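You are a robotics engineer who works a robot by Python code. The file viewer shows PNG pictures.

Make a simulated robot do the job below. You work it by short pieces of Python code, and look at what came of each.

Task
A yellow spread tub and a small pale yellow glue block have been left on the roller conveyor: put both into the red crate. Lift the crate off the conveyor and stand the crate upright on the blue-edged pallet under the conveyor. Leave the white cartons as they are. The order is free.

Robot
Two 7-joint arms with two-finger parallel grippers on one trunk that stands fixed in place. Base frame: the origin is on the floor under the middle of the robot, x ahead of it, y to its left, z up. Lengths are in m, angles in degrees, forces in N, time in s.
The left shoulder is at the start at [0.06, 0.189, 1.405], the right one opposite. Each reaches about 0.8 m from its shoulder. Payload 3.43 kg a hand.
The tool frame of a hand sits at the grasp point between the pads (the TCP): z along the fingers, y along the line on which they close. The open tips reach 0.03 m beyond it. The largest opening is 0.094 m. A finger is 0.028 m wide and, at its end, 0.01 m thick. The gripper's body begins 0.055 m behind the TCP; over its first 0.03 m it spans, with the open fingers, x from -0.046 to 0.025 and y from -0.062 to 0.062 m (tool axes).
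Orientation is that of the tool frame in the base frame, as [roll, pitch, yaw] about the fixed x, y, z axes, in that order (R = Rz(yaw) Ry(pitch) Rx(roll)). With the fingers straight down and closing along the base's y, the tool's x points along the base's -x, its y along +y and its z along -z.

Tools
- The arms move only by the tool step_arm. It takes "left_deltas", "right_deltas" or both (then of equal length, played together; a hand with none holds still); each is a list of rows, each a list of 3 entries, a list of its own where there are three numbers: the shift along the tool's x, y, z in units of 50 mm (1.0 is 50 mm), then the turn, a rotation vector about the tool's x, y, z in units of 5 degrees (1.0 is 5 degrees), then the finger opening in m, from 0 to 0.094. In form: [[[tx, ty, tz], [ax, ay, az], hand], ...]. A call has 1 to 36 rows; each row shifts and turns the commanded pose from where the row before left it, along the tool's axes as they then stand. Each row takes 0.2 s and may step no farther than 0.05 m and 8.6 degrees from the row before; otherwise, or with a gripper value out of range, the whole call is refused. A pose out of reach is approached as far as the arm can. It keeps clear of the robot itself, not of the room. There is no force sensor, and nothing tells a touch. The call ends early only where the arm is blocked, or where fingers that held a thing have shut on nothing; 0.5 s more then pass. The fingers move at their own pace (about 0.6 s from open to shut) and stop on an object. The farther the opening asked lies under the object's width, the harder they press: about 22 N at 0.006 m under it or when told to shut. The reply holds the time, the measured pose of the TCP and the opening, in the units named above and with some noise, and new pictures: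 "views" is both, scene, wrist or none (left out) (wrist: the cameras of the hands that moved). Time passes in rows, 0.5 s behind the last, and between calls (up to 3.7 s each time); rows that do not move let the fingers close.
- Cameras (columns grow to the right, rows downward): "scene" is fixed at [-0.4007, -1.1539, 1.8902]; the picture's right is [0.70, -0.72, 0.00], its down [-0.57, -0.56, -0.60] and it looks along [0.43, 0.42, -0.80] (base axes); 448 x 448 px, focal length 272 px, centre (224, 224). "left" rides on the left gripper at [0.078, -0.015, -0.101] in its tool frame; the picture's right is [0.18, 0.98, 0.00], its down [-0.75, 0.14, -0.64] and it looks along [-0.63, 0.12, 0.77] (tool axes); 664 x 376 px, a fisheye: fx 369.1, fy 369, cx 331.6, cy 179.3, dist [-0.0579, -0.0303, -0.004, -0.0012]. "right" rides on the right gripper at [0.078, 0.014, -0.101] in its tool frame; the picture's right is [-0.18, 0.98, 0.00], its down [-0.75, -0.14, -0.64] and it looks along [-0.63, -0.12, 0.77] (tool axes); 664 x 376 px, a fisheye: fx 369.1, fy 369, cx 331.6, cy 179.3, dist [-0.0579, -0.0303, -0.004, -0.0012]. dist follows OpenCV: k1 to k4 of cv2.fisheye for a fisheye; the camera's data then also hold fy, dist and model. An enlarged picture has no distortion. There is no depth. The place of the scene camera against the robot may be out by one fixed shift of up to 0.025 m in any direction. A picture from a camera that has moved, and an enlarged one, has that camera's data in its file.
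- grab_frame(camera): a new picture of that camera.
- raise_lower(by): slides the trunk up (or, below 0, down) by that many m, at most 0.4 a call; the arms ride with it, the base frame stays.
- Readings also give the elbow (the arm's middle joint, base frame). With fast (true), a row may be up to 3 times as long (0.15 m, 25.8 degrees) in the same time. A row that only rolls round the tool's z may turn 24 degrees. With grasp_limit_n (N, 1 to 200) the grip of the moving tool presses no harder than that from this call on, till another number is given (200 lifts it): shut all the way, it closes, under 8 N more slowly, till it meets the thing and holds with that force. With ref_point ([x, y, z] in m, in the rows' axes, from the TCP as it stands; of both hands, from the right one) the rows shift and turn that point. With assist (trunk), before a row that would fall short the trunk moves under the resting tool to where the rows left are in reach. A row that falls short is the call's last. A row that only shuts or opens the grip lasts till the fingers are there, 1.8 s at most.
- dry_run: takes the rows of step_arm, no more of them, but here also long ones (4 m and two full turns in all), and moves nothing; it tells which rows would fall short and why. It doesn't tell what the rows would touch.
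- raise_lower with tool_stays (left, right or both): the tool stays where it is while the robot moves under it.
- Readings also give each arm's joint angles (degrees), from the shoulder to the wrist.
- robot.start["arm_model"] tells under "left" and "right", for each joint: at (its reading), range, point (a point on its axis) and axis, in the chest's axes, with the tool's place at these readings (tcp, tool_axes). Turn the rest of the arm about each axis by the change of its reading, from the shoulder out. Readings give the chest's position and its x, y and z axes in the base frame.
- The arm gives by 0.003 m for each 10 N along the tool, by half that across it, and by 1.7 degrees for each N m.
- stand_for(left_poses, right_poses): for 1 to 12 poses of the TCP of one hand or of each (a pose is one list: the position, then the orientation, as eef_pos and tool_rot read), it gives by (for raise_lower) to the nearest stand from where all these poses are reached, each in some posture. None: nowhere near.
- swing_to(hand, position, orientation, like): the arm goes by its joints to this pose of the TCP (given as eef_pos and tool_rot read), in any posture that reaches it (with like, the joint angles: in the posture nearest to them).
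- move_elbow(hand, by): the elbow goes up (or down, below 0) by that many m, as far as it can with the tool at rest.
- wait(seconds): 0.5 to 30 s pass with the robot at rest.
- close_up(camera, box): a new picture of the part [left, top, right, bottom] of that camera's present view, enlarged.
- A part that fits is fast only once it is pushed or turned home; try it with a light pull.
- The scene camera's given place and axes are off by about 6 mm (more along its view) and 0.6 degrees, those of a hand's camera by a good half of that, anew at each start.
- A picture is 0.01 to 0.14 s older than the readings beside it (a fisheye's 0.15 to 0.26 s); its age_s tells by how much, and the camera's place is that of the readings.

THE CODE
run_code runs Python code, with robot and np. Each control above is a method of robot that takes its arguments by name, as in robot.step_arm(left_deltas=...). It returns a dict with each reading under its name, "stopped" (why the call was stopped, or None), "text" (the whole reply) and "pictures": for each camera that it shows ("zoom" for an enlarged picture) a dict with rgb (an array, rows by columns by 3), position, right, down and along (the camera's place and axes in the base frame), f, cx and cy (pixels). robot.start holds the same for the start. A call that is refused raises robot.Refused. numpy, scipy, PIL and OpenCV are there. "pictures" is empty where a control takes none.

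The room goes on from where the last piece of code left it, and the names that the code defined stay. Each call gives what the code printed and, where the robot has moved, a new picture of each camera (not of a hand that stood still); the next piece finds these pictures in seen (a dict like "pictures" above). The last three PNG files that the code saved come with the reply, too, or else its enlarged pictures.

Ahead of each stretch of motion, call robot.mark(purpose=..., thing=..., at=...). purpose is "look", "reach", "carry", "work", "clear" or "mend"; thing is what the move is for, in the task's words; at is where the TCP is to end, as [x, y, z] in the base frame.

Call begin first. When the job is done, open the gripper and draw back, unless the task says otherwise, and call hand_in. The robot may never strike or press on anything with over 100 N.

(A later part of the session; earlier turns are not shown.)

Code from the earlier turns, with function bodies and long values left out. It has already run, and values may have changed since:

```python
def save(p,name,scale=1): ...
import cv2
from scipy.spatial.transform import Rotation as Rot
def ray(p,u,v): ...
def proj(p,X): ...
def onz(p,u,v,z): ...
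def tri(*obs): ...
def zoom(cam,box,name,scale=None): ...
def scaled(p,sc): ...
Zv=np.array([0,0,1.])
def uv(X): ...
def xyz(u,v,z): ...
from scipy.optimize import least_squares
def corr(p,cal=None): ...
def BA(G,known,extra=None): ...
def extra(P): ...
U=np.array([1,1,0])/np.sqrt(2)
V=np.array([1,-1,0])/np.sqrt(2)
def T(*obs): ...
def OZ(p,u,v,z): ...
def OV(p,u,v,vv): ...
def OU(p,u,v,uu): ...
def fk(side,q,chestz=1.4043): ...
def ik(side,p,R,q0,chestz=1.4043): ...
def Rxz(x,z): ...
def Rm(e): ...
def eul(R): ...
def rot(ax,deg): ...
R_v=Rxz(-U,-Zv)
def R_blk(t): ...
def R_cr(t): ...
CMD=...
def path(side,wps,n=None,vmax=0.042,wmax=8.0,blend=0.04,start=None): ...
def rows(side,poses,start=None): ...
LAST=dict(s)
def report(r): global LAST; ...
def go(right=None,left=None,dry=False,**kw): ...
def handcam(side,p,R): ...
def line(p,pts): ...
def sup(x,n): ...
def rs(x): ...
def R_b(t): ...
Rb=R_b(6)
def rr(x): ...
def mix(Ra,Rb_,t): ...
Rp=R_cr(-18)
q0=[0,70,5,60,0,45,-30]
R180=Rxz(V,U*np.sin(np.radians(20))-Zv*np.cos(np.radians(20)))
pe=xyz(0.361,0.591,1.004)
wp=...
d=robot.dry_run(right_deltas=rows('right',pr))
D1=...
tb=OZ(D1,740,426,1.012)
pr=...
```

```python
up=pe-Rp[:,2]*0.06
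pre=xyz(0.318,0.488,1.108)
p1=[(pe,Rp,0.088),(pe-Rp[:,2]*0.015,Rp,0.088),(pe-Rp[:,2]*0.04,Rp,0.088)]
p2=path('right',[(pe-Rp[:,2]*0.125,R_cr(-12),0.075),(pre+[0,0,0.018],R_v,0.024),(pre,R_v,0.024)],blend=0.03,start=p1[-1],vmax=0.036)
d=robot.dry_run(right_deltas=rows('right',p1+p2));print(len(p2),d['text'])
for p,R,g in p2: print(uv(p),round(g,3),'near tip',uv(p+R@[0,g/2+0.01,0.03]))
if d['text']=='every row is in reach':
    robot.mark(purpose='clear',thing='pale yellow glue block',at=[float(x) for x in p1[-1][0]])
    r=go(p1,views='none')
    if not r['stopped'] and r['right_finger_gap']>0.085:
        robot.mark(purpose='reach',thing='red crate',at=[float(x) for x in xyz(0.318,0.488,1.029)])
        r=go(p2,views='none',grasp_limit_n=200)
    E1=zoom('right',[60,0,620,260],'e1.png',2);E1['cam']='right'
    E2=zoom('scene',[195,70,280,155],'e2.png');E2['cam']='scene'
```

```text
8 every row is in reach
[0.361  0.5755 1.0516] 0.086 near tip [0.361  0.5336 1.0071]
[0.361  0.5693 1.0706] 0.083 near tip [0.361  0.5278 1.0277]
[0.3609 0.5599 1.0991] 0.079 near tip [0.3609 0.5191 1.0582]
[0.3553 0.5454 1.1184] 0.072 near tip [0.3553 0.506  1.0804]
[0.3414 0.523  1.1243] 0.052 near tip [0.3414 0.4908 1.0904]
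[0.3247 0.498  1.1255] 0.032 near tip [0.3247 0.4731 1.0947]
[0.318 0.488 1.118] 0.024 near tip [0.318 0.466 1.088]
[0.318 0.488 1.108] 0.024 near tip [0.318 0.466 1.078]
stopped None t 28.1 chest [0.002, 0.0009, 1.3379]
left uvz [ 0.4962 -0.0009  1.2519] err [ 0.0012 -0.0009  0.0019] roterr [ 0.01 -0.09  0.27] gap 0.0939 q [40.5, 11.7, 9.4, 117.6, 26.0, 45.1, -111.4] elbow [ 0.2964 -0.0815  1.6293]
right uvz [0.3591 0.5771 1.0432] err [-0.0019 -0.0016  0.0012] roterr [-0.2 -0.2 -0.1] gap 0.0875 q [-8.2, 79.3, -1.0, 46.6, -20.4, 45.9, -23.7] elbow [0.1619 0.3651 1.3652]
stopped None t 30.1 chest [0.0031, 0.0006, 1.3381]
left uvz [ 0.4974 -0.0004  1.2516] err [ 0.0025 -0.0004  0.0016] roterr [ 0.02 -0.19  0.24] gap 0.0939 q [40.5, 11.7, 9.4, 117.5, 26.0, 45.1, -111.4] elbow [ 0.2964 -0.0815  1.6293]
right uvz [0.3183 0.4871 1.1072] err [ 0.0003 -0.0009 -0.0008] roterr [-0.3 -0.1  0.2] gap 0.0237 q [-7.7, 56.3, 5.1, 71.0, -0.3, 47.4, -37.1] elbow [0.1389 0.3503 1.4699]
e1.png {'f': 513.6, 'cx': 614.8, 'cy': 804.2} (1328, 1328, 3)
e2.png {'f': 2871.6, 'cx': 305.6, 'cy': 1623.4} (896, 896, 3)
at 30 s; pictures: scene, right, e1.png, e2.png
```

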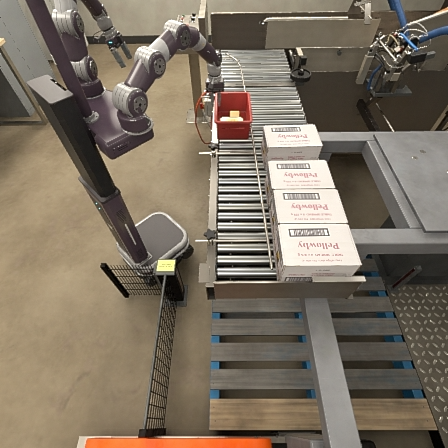

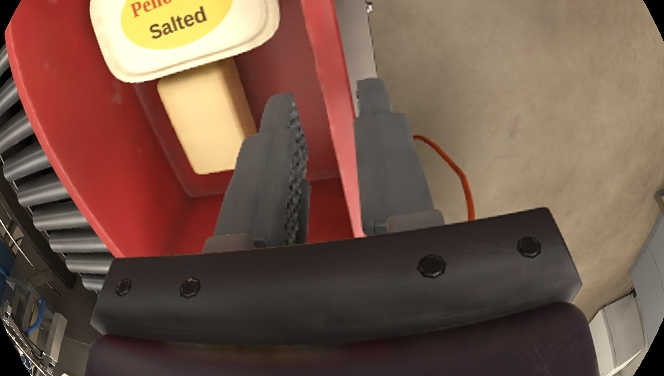

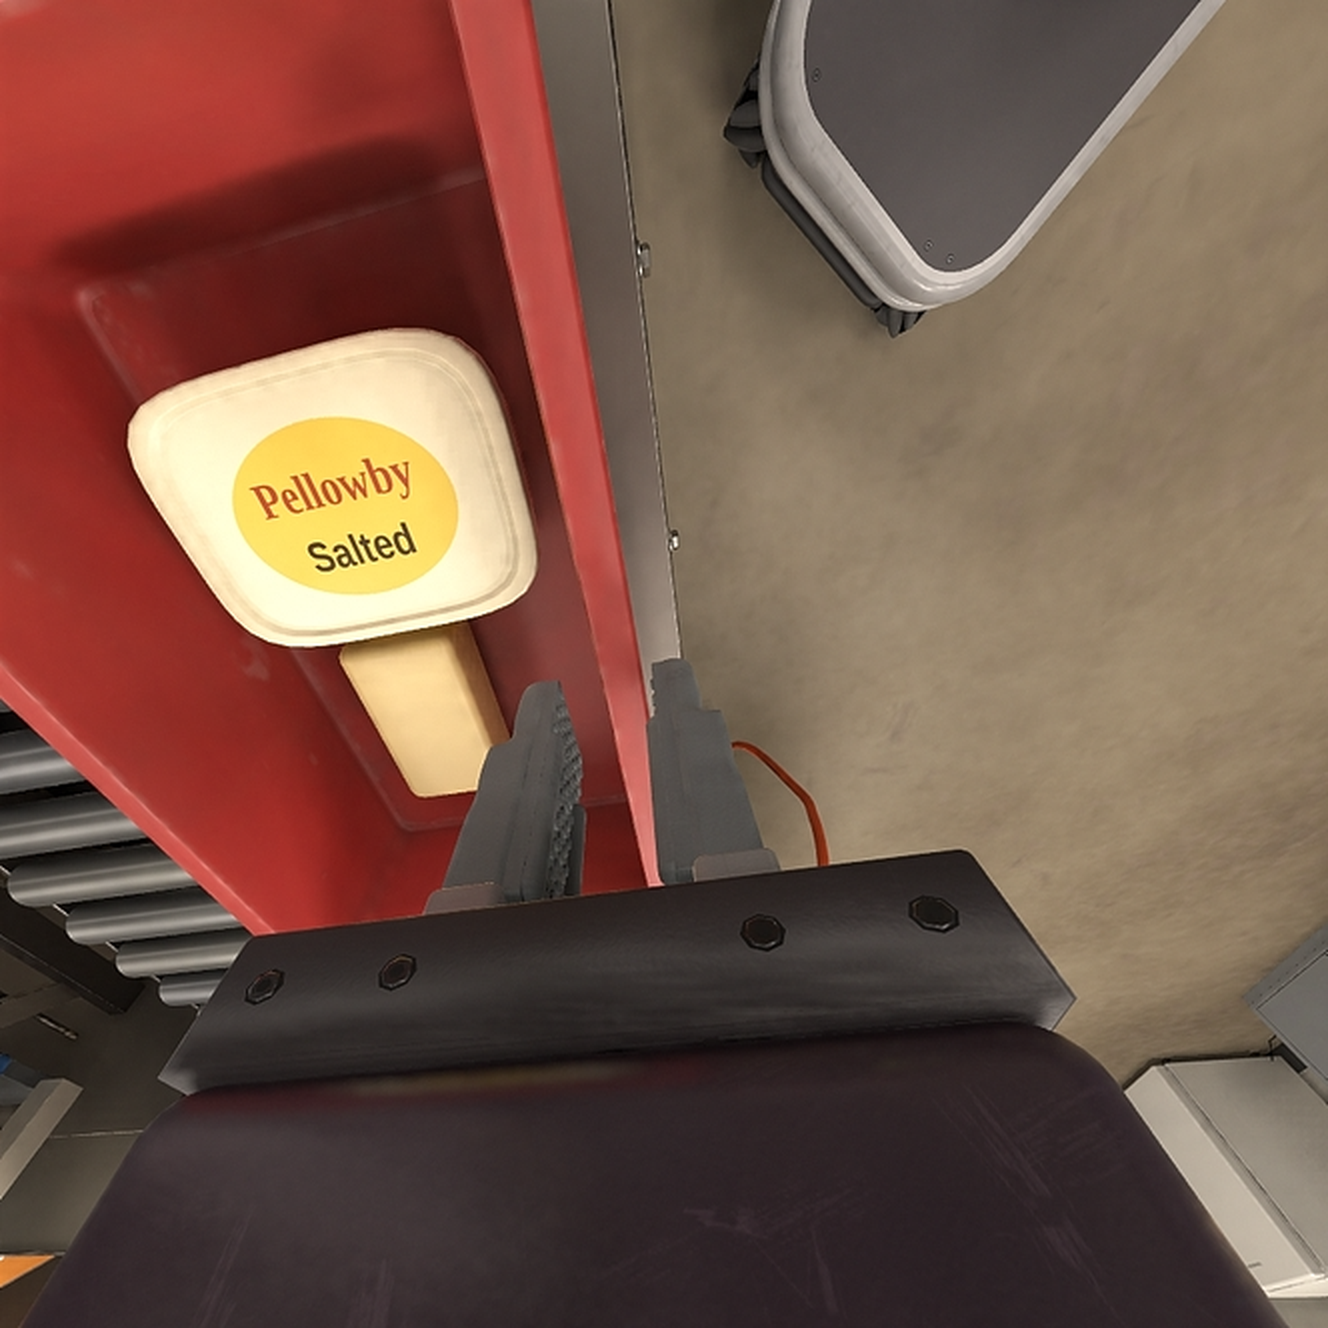

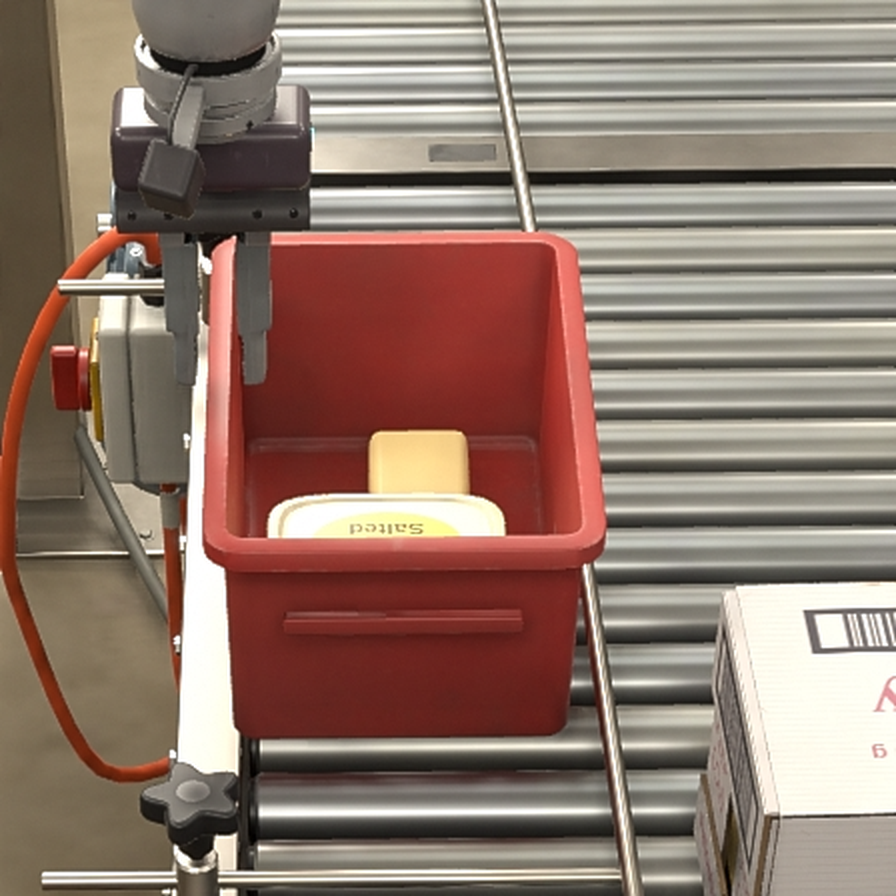

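```python
for n,(u,v) in {'in1':(450,0),'in2':(620,760),'out1':(531,0),'out2':(645,690),'tubc':(530,590),'tubs':(525,480)}.items(): print(n,OZ(E1,u,v,1.069 if n[0]!='t' else 1.012))
print('base',xyz(*OZ(E1,815,248,0.08)),xyz(*OZ(E1,815,248,0.14)),xyz(*OZ(E1,725,130,0.06)),xyz(*OZ(E1,895,335,0.06)))
pg=xyz(0.318,0.4885,1.029)
pr=path('right',[(pg,R_v,0.024)],n=5)+[(pg,R_v,0.024),(pg,R_v,0.0)]
r=go(pr,views='none')
E3=zoom('right',[60,0,620,260],'e3.png',2);E3['cam']='right'
E4=zoom('scene',[195,70,280,155],'e4.png');E4['cam']='scene'
```

```text
in1 [0.1995 0.4879 1.069 ]
in2 [0.3389 0.4882 1.069 ]
out1 [0.2018 0.4761 1.069 ]
out2 [0.3159 0.4766 1.069 ]
tubc [0.2988 0.514  1.012 ]
tubs [0.2659 0.5056 1.012 ]
base [ 0.2307 -0.0003  0.08  ] [ 0.2454 -0.0087  0.14  ] [ 0.2186 -0.1856  0.06  ] [0.2195 0.1857 0.06  ]
stopped None t 32.1 chest [0.0026, 0.0009, 1.3381]
left uvz [ 0.4957 -0.0014  1.2514] err [ 0.0007 -0.0014  0.0014] roterr [-0.09 -0.11  0.07] gap 0.0939 q [40.5, 11.7, 9.4, 117.5, 26.0, 45.1, -111.4] elbow [ 0.2964 -0.0815  1.6293]
right uvz [0.3167 0.4877 1.0286] err [-0.0013 -0.0008 -0.0004] roterr [-0.8 -0.1  0.1] gap 0.0176 q [-7.8, 65.5, 7.5, 66.0, -1.0, 40.5, -36.5] elbow [0.1545 0.3613 1.4157]
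e3.png {'f': 513.6, 'cx': 614.8, 'cy': 804.2} (1328, 1328, 3)
e4.png {'f': 2871.6, 'cx': 305.6, 'cy': 1623.4} (896, 896, 3)
at 32 s; pictures: scene, right, e3.png, e4.png
```

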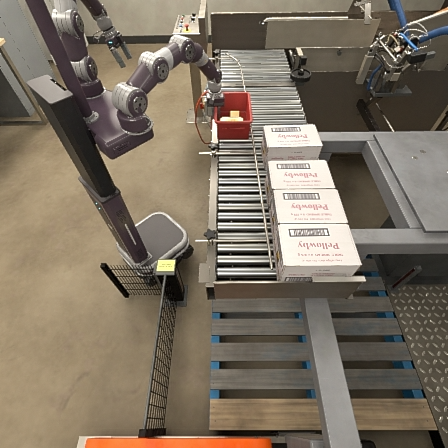

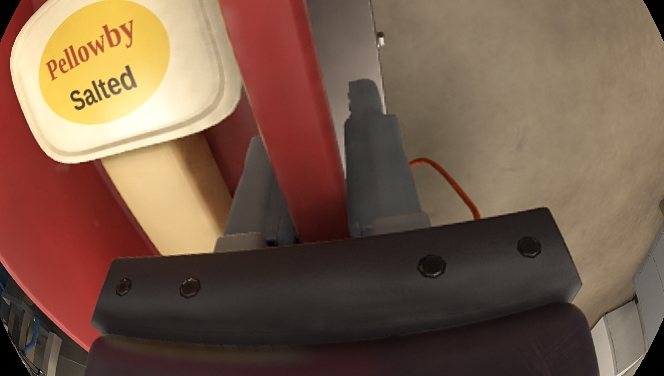

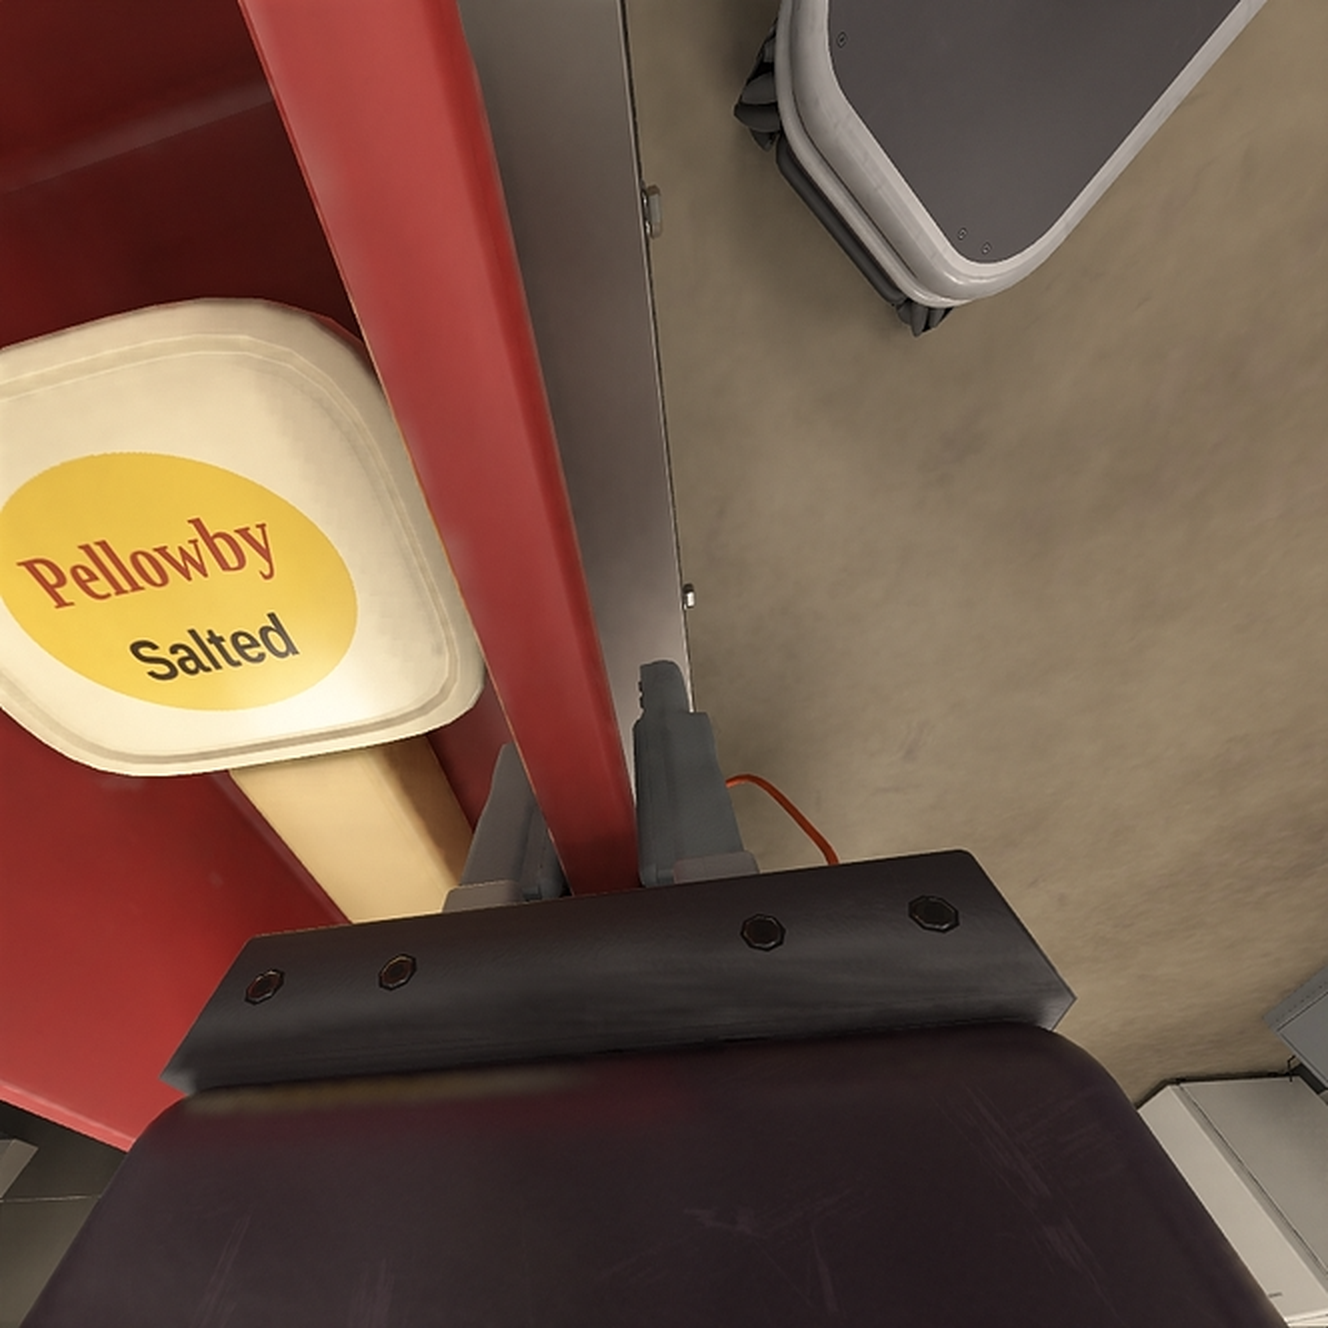

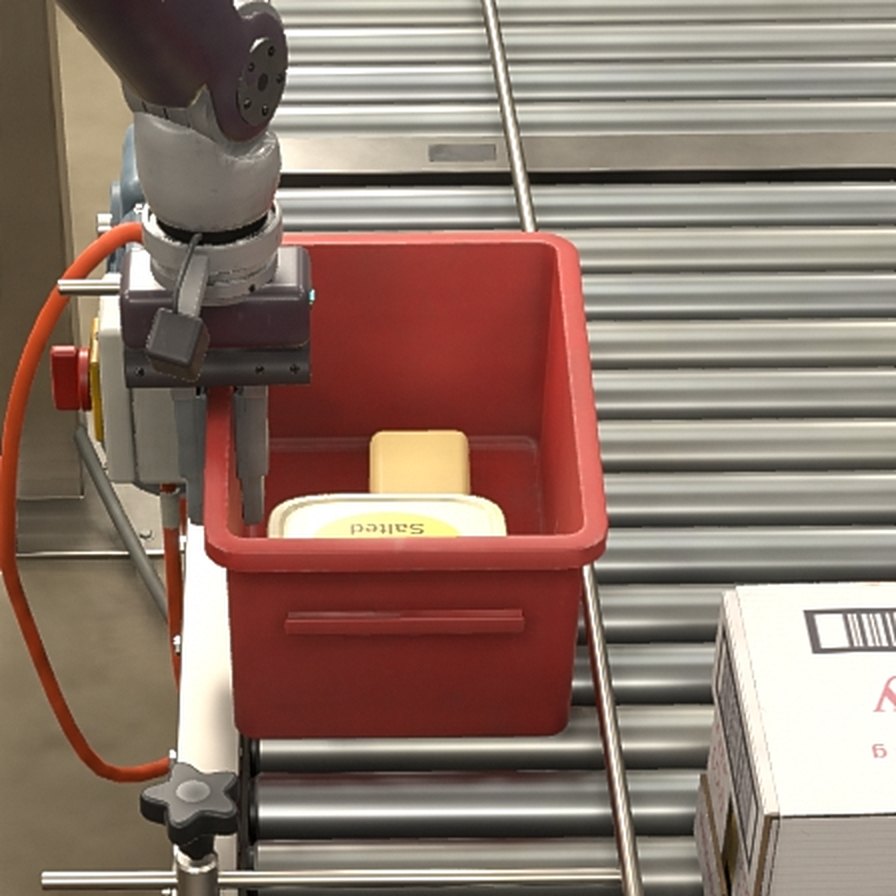

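```python
robot.mark(purpose='carry',thing='red crate',at=[float(x) for x in xyz(-0.16,0.49,0.223)])
pr=path('right',[(xyz(0.318,0.486,1.074),R_cr(-2),0)],n=5)
r=go(pr,views='none')
F1=zoom('right',[60,0,620,260],'f1.png',2);F1['cam']='right'
F2=zoom('scene',[195,70,280,155],'f2.png');F2['cam']='scene'
F3=zoom('left',[170,110,330,260],'f3.png',1.5);F3['cam']='left'
```

```text
stopped None t 33.6 chest [0.0047, 0.001, 1.3363]
left uvz [0.4966 0.0006 1.2532] err [0.0016 0.0006 0.0032] roterr [ 0.01 -0.09  0.17] gap 0.0939 q [40.6, 11.6, 9.4, 117.7, 26.0, 45.1, -111.6] elbow [ 0.2983 -0.0815  1.6294]
right uvz [0.3161 0.4868 1.0686] err [-0.0019  0.0008 -0.0054] roterr [ 1.6 -0.1 -0. ] gap 0.0198 q [-7.9, 59.6, 7.2, 69.6, -0.6, 43.2, -36.7] elbow [0.1441 0.3541 1.45  ]
f1.png {'f': 513.6, 'cx': 614.8, 'cy': 804.2} (1328, 1328, 3)
f2.png {'f': 2871.6, 'cx': 305.6, 'cy': 1623.4} (896, 896, 3)
f3.png {'f': 2069.8500000000004, 'cx': 1005.0, 'cy': 461.25} (996, 996, 3)
at 34 s; pictures: scene, right, f1.png, f2.png, f3.png
```

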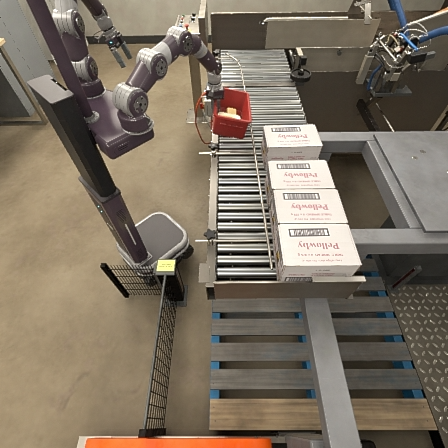

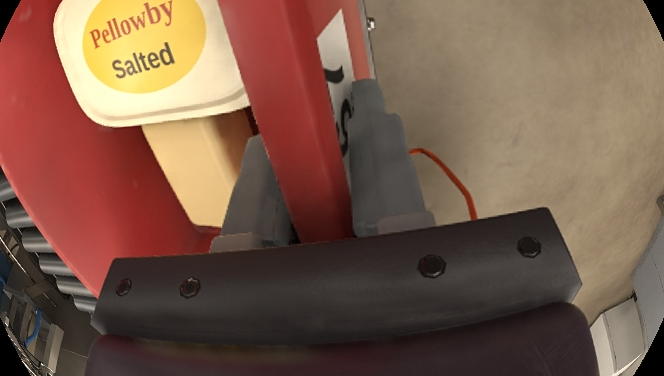

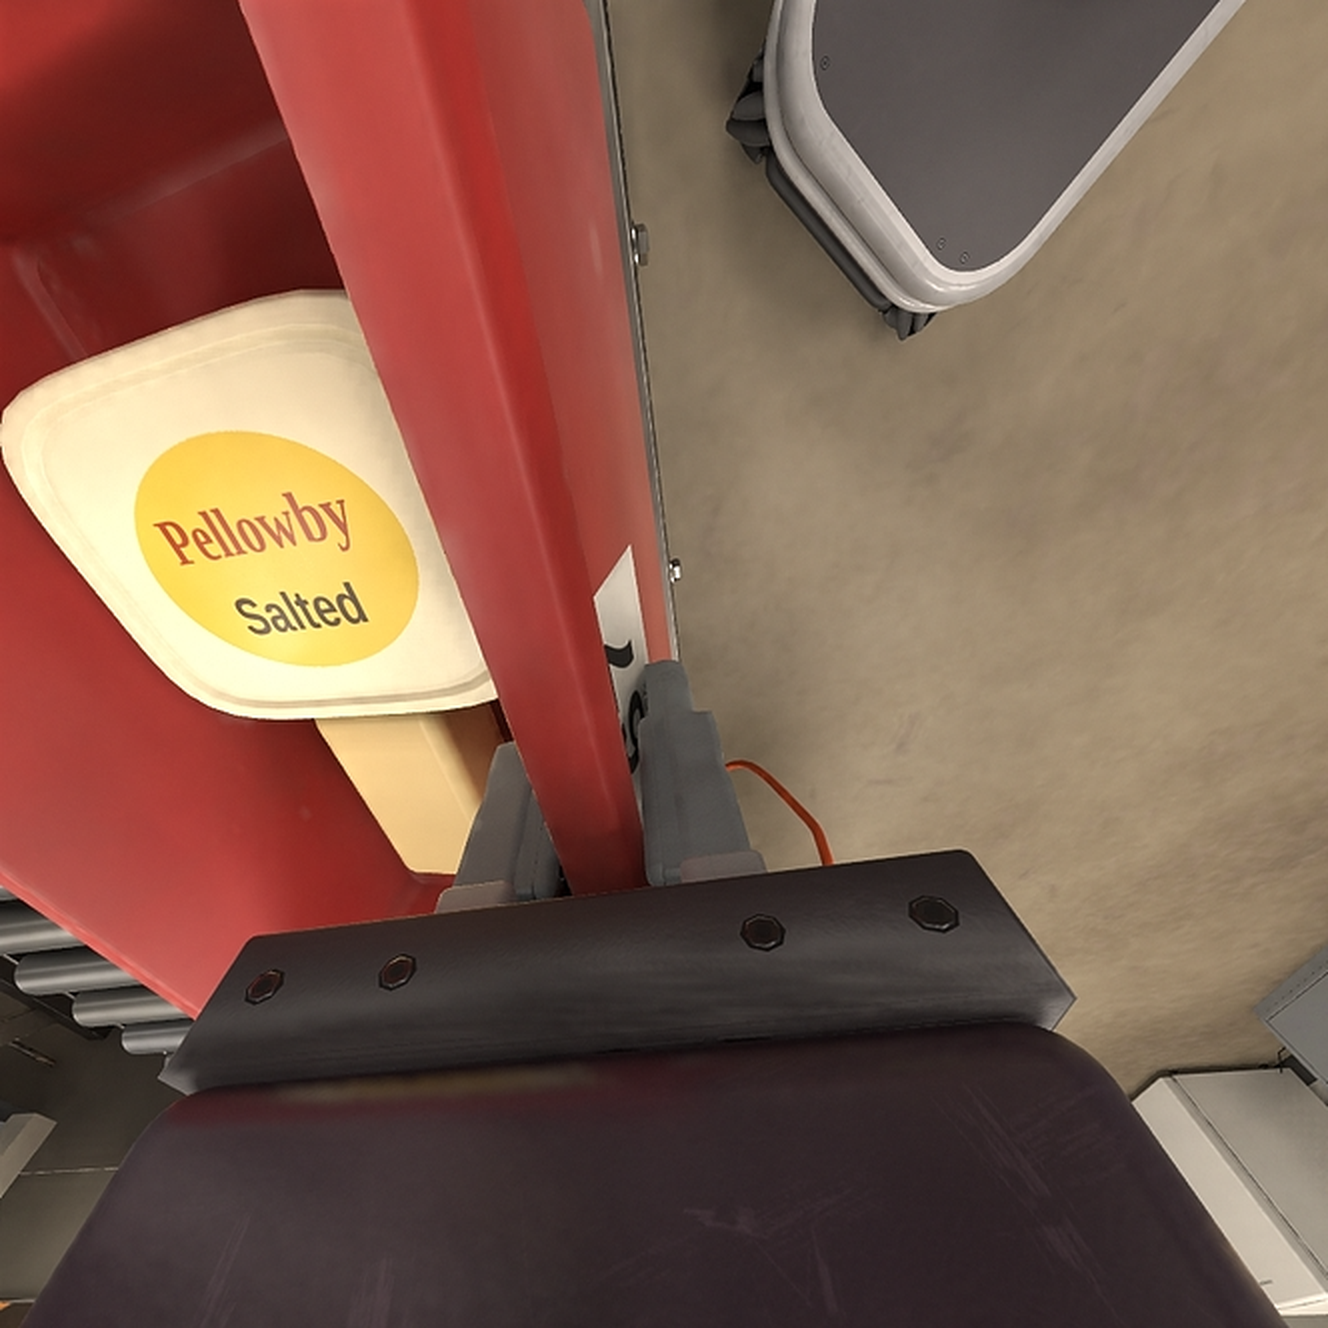

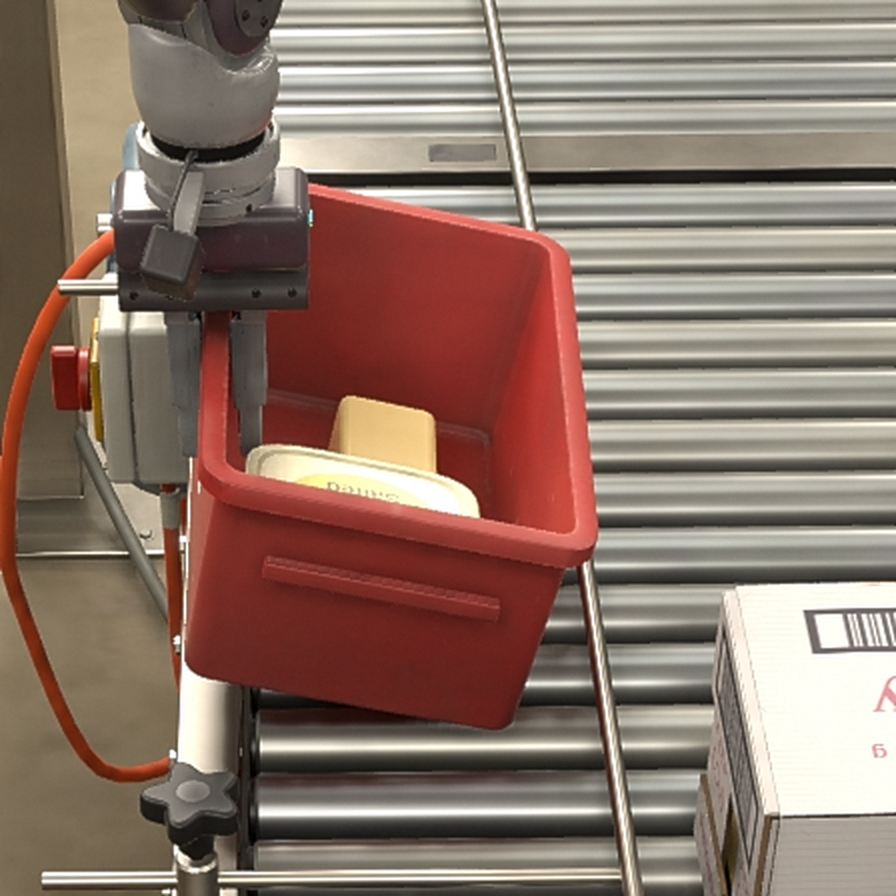

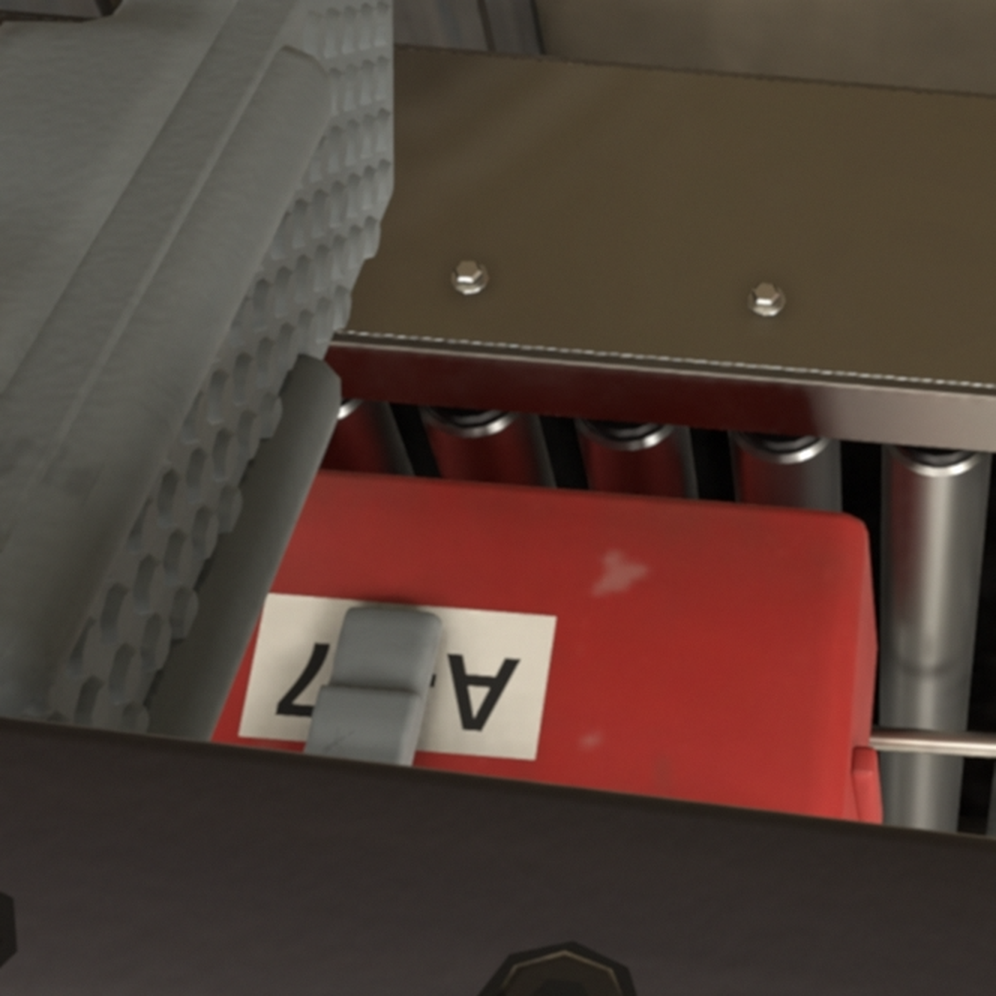

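```python
CP=[(xyz(*OZ(E4,228,532,1.068)),F2,223,468),(xyz(*OZ(E4,581,531,1.068)),F2,574,531),(xyz(*OZ(E4,553,246,1.068)),F2,548,249),
(xyz(*OU(E4,286,622,0.175)),F2,264,567),(xyz(*OU(E4,523,620,0.175)),F2,499,609),(xyz(*OU(E4,563,731,0.186)),F2,511,725),(xyz(*OU(E4,240,732,0.186)),F2,191,672)]
TUBP=[xyz(*OZ(E3,u,v,1.009)) for u,v in [(152,661),(281,616),(270,520),(62,605)]]
CP+=[(X,F1,u,v) for X,(u,v) in zip(TUBP,[(252,616),(354,584),(346,495),(183,563)])]
piv=xyz(0.318,0.488,1.068)
def fitcrate(CP,x0=np.zeros(6)):
    def f(x):
        Q=Rot.from_rotvec(x[3:]).as_matrix()
        return np.concatenate([proj(corr(p),piv+x[:3]+Q@(X-piv))-[u,v] for X,p,u,v in CP])
    o=least_squares(f,x0);x=o.x;Q=Rot.from_rotvec(x[3:]).as_matrix()
    print('shift',uv(x[:3]),'rot',uv(np.degrees(x[3:])),'res',np.abs(o.fun).max())
    for a,b in [(0.185,0.496),(0.463,0.496),(0.185,0.668),(0.463,0.668)]: print('  bottom',uv(piv+x[:3]+Q@(xyz(a,b,0.95)-piv)))
    return x,Q
xc,Qc=fitcrate(CP)
print(LAST['chest axes'])
```

```text
shift [ 0.     -0.0001  0.0367] rot [11.5722 -0.2487 -0.1484] res 3.0274671671106717
  bottom [0.1845 0.4718 0.9881]
  bottom [0.4625 0.4724 0.9868]
  bottom [0.184  0.6403 0.9536]
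  bottom [0.462  0.6409 0.9523]
[[1.0, 0.0, -0.0033], [0.0, 1.0, -0.0003], [0.0033, 0.0003, 1.0]]
at 34 s; pictures: none, as the robot has not moved
```

```python
def handpose(): return np.array(LAST['right_eef_pos']),Rm(LAST['right_tool_rot'])
ph,Rh=handpose()
INH=(Rh.T@(piv+xc[:3]-ph),Rh.T@Qc)   # crate pivot and rotation in the hand
def crate_pts(p,R):
    Q=R@INH[1];o=p+R@INH[0]
    return np.array([uv(o+Q@(xyz(a,b,c)-piv)) for a,b,c in [(0.183,0.494,0.95),(0.465,0.494,0.95),(0.183,0.67,0.95),(0.465,0.67,0.95),(0.172,0.481,1.068),(0.476,0.481,1.068),(0.172,0.683,1.068),(0.476,0.683,1.068)]])
pr=path('right',[(xyz(0.32,0.475,1.105),R_cr(-10),0)],n=5)
r=go(pr,views='none')
G1=zoom('right',[60,0,620,260],'g1.png',2);G1['cam']='right'
G2=zoom('scene',[190,65,275,150],'g2.png');G2['cam']='scene'
print(crate_pts(*handpose()))
def track(a,b,pts):
    ga=cv2.cvtColor(a['rgb'],cv2.COLOR_RGB2GRAY);gb=cv2.cvtColor(b['rgb'],cv2.COLOR_RGB2GRAY);out=[]
    for u,v in pts:
        t=ga[v-22:v+23,u-22:u+23];x0=max(u-130,0);y0=max(v-130,0)
        m=cv2.matchTemplate(gb[y0:v+131,x0:u+131],t,cv2.TM_CCOEFF_NORMED);_,mx,_,l=cv2.minMaxLoc(m)
        out.append((x0+l[0]+22,y0+l[1]+22,round(mx,2)))
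    return out
TP=[(252,616),(354,584),(346,495),(183,563)]
print(TP,track(F1,G1,TP))
```

```text
stopped None t 35.0 chest [0.0043, 0.0012, 1.3363]
left uvz [0.4966 0.0004 1.2531] err [0.0016 0.0004 0.0031] roterr [ 0.01 -0.09  0.17] gap 0.0939 q [40.6, 11.6, 9.5, 117.7, 26.0, 45.1, -111.5] elbow [ 0.2983 -0.0815  1.6294]
right uvz [0.3199 0.4725 1.1019] err [-0.0001 -0.0025 -0.0031] roterr [ 0.9  0.1 -0.1] gap 0.0198 q [-12.1, 50.9, 9.7, 77.4, -12.5, 37.5, -23.2] elbow [0.1407 0.3285 1.4863]
g1.png {'f': 513.6, 'cx': 614.8, 'cy': 804.2} (1328, 1328, 3)
g2.png {'f': 2871.6, 'cx': 358.4, 'cy': 1676.0} (896, 896, 3)
[[0.1865 0.4676 1.0197]
 [0.4685 0.4688 1.0195]
 [0.1858 0.6434 1.0109]
 [0.4678 0.6446 1.0107]
 [0.1757 0.4605 1.1382]
 [0.4797 0.4618 1.138 ]
 [0.1748 0.6622 1.1281]
 [0.4788 0.6635 1.1279]]
[(252, 616), (354, 584), (346, 495), (183, 563)] [(252, 616, 0.98), (354, 584, 1.0), (346, 495, 0.99), (183, 563, 0.98)]
at 35 s; pictures: scene, right, g1.png, g2.png
```

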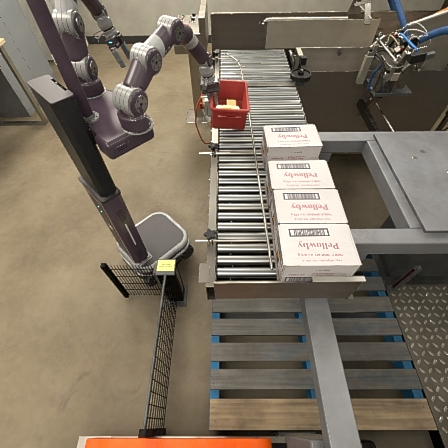

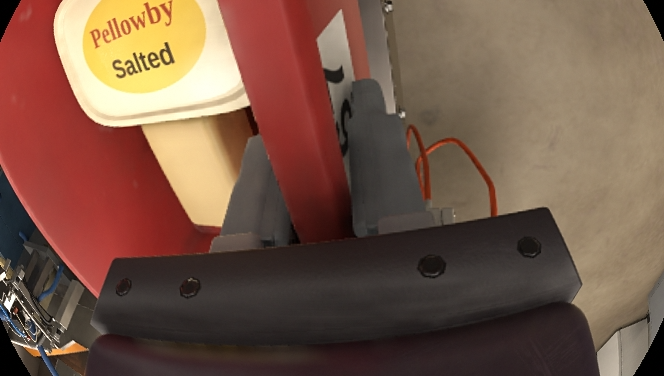

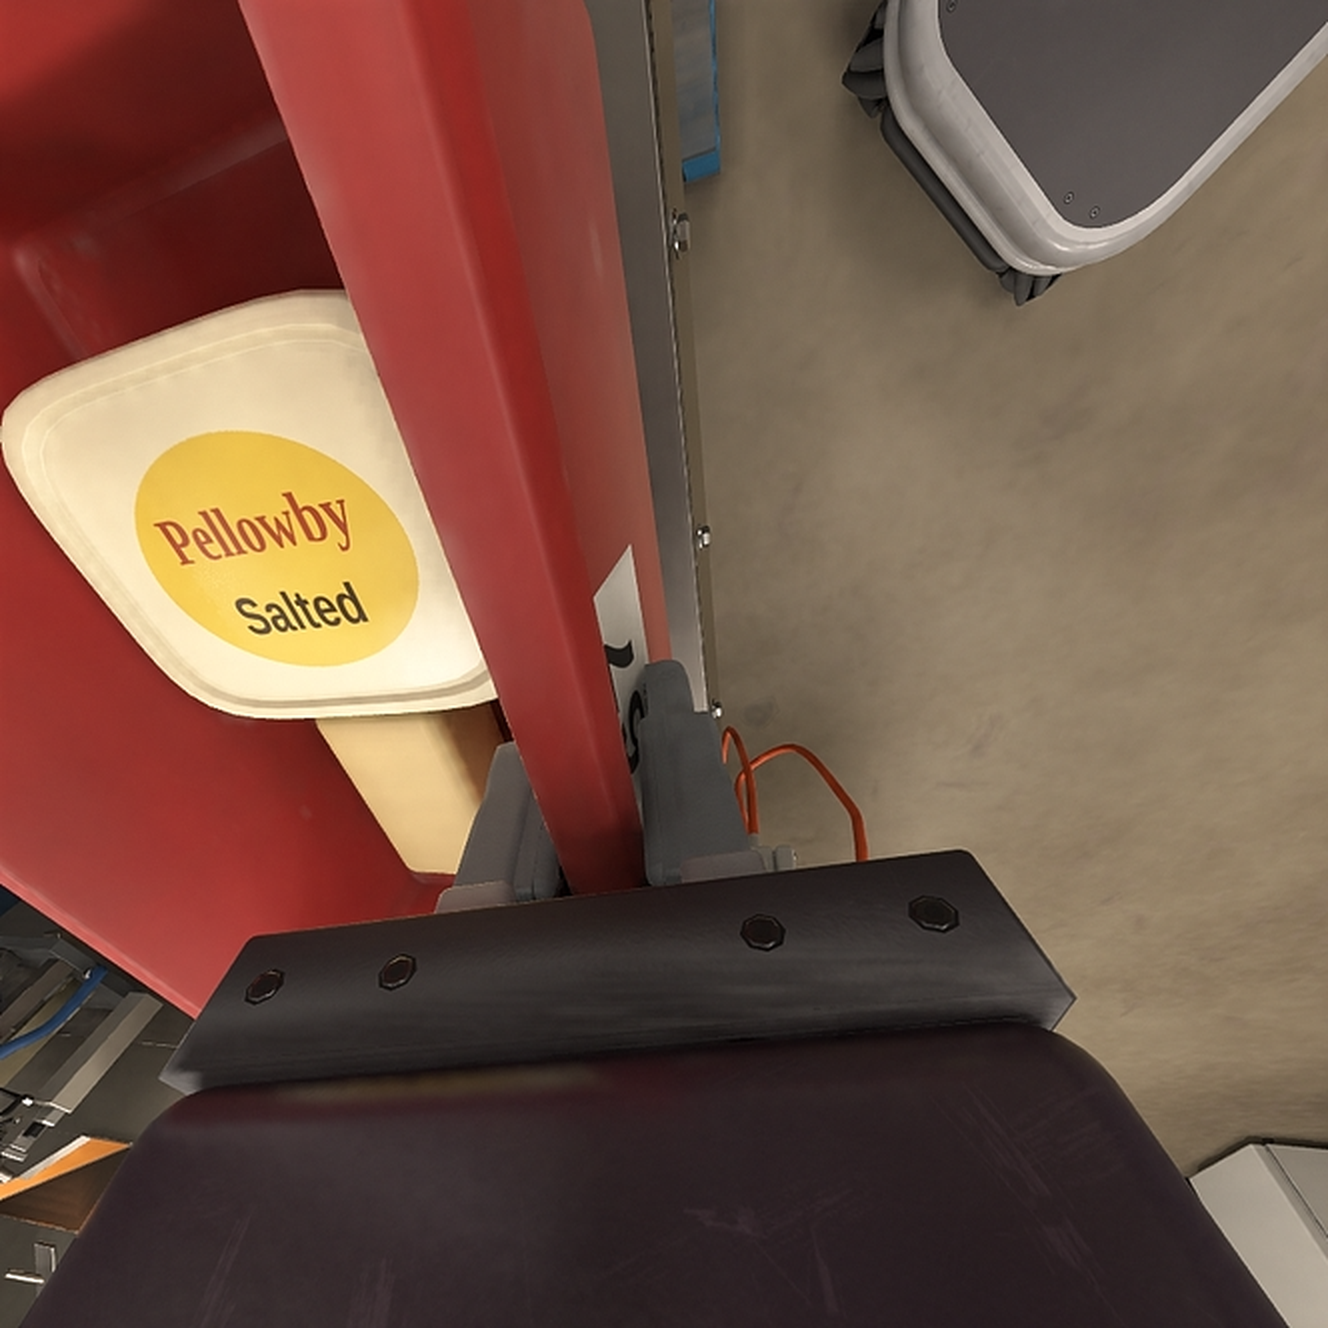

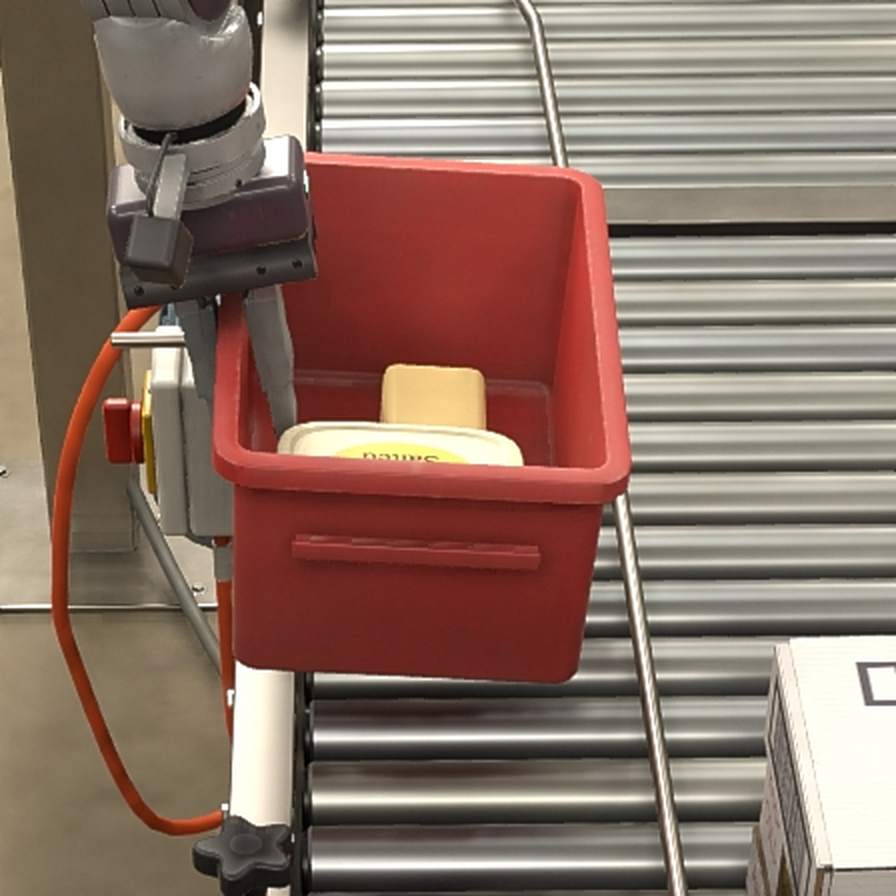

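```python
for cz in (0.536,0.50,0.47):
    print('chest',cz);q=[-40,40,10,100,-20,30,-10]
    for p in [(0.335,0.215,0.285),(0.2,0.40,0.28),(0.05,0.47,0.275),(-0.09,0.50,0.265),(-0.17,0.505,0.228),(-0.17,0.485,0.32),(-0.1,0.40,0.36)]:
        q,e=ik('right',xyz(*p),R_cr(-11),q,cz);pts,_=fk('right',q,cz)
        print(' ',p,np.round(q),round(e,1),'elbow',uv(pts[3]),'j5',uv(pts[4]),'gap to plate',round(float(min(np.hypot(0.458-uv(k)[1],0.78-k[2]) for k in pts[3:5])),3))
pc=xyz(0.335,0.215,1.14)
pr=path('right',[(pc,R_cr(-10),0)],vmax=0.032)
d=robot.dry_run(right_deltas=rows('right',pr));print(len(pr),d['text'])
if d['text']=='every row is in reach':
    r=go(pr,views='none')
    H1=zoom('right',[60,0,620,260],'h1.png',2);H1['cam']='right'
    H2=zoom('scene',[80,20,260,200],'h2.png');H2['cam']='scene'
    print(crate_pts(*handpose()));print(track(F1,H1,TP))
```

```text
chest 0.536
  (0.335, 0.215, 0.285) [-45.  45.  12.  94. -22.  31.  19.] 0.0 elbow [0.1734 0.1756 0.7059] j5 [0.2457 0.1757 0.6471] gap to plate 0.292
  (0.2, 0.4, 0.28) [-13.  33.  22. 109. -43.  14.   9.] 0.0 elbow [0.1089 0.3027 0.7316] j5 [0.1571 0.3334 0.658 ] gap to plate 0.163
  (0.05, 0.47, 0.275) [ 16.  16.  46. 106. -63.   6.   2.] 0.0 elbow [0.0058 0.3507 0.7331] j5 [0.0311 0.3965 0.656 ] gap to plate 0.117
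  (-0.09, 0.5, 0.265) [ 45.  15.  50. 104. -77.   0. -12.] 0.0 elbow [-0.0904  0.3752  0.7251] j5 [-0.0902  0.4257  0.6468] gap to plate 0.099
  (-0.17, 0.505, 0.228) [ 60.  20.  56.  93. -84.  -3. -21.] 0.0 elbow [-0.1484  0.3861  0.6891] j5 [-0.1614  0.434   0.6102] gap to plate 0.116
  (-0.17, 0.485, 0.32) [ 61.  26.  14. 130. -96.  -3. -10.] 0.0 elbow [-0.1462  0.364   0.7803] j5 [-0.1603  0.4124  0.7018] gap to plate 0.09
  (-0.1, 0.4, 0.36) [ 48.  -1.  29. 142. -89.  -1.  -4.] 0.0 elbow [-0.096   0.2754  0.8202] j5 [-0.0984  0.3258  0.7418] gap to plate 0.138
chest 0.5
  (0.335, 0.215, 0.285) [-45.  41.   9.  96. -19.  35.  16.] 0.0 elbow [0.158  0.1756 0.6938] j5 [0.2344 0.1757 0.6402] gap to plate 0.295
  (0.2, 0.4, 0.28) [-13.  31.  15. 114. -33.  17.  -1.] 0.0 elbow [0.0934 0.2929 0.7229] j5 [0.1462 0.3265 0.6537] gap to plate 0.175
  (0.05, 0.47, 0.275) [ 16.  19.  29. 118. -52.   7. -10.] 0.0 elbow [0.0026 0.345  0.7307] j5 [0.0288 0.3925 0.6549] gap to plate 0.123
  (-0.09, 0.5, 0.265) [ 45.  21.  29. 119. -66.   0. -24.] 0.0 elbow [-0.0903  0.3751  0.7251] j5 [-0.0901  0.4257  0.6468] gap to plate 0.099
  (-0.17, 0.505, 0.228) [ 60.  24.  38. 108. -72.  -3. -33.] 0.0 elbow [-0.1491  0.3888  0.69  ] j5 [-0.1619  0.4359  0.6105] gap to plate 0.114
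  (-0.17, 0.485, 0.32) [  61.   25.    2.  136. -153.   -7.   48.] 0.1 elbow [-0.139   0.3391  0.7703] j5 [-0.1553  0.3949  0.6974] gap to plate 0.104
  (-0.1, 0.4, 0.36) [  49.   -3.   17.  147. -164.   -8.   70.] 4.3 elbow [-0.0961  0.2391  0.8047] j5 [-0.1007  0.2998  0.734 ] gap to plate 0.165
chest 0.47
  (0.335, 0.215, 0.285) [-45.  38.   8.  97. -18.  38.  14.] 0.0 elbow [0.1445 0.1756 0.6814] j5 [0.2242 0.1757 0.6331] gap to plate 0.299
  (0.2, 0.4, 0.28) [-13.  27.  12. 116. -27.  21.  -8.] 0.0 elbow [0.0777 0.2829 0.7122] j5 [0.1349 0.3193 0.6482] gap to plate 0.188
  (0.05, 0.47, 0.275) [ 16.  22.  14. 127. -37.   9. -24.] 0.0 elbow [-0.0034  0.3342  0.7256] j5 [0.0246 0.3848 0.6525] gap to plate 0.135
  (-0.09, 0.5, 0.265) [ 45.  37. -10. 142. -18.   0. -72.] 0.3 elbow [-0.0901  0.3727  0.7243] j5 [-0.0898  0.4239  0.6464] gap to plate 0.102
  (-0.17, 0.505, 0.228) [ 60.  45. -10. 138. -41.  -4. -64.] 0.0 elbow [-0.1519  0.3994  0.6931] j5 [-0.1638  0.4432  0.6117] gap to plate 0.105
  (-0.17, 0.485, 0.32) [  61.   27.  -12.  143. -164.  -12.   58.] 1.0 elbow [-0.1324  0.3147  0.7573] j5 [-0.151   0.3773  0.6908] gap to plate 0.12
  (-0.1, 0.4, 0.36) [  52.   -8.   14.  147. -164.  -16.   68.] 10.1 elbow [-0.0944  0.2028  0.7824] j5 [-0.1026  0.2729  0.7215] gap to plate 0.194
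11 every row is in reach
stopped None t 37.7 chest [0.0029, 0.0011, 1.3364]
left uvz [ 0.4966 -0.0008  1.2521] err [ 0.0016 -0.0008  0.0021] roterr [ 0.02 -0.19  0.14] gap 0.0939 q [40.4, 11.7, 9.4, 117.6, 25.9, 45.1, -111.3] elbow [ 0.2978 -0.0825  1.6312]
right uvz [0.3353 0.2165 1.1386] err [ 0.0003  0.0015 -0.0014] roterr [ 0.1 -0.2 -0.1] gap 0.0198 q [-44.5, 35.0, 16.2, 92.6, -16.5, 37.3, 12.9] elbow [0.1457 0.1773 1.5381]
h1.png {'f': 513.6, 'cx': 614.8, 'cy': 804.2} (1328, 1328, 3)
h2.png {'f': 1356.0, 'cx': 716.8, 'cy': 1015.4} (896, 896, 3)
[[0.2015 0.2128 1.057 ]
 [0.4835 0.214  1.0554]
 [0.2007 0.3886 1.0507]
 [0.4827 0.3899 1.049 ]
 [0.1913 0.204  1.1755]
 [0.4953 0.2053 1.1737]
 [0.1904 0.4059 1.1682]
 [0.4943 0.4072 1.1664]]
[(253, 616, 0.98), (354, 584, 0.98), (346, 495, 0.98), (184, 563, 0.99)]
at 38 s; pictures: scene, right, h1.png, h2.png
```

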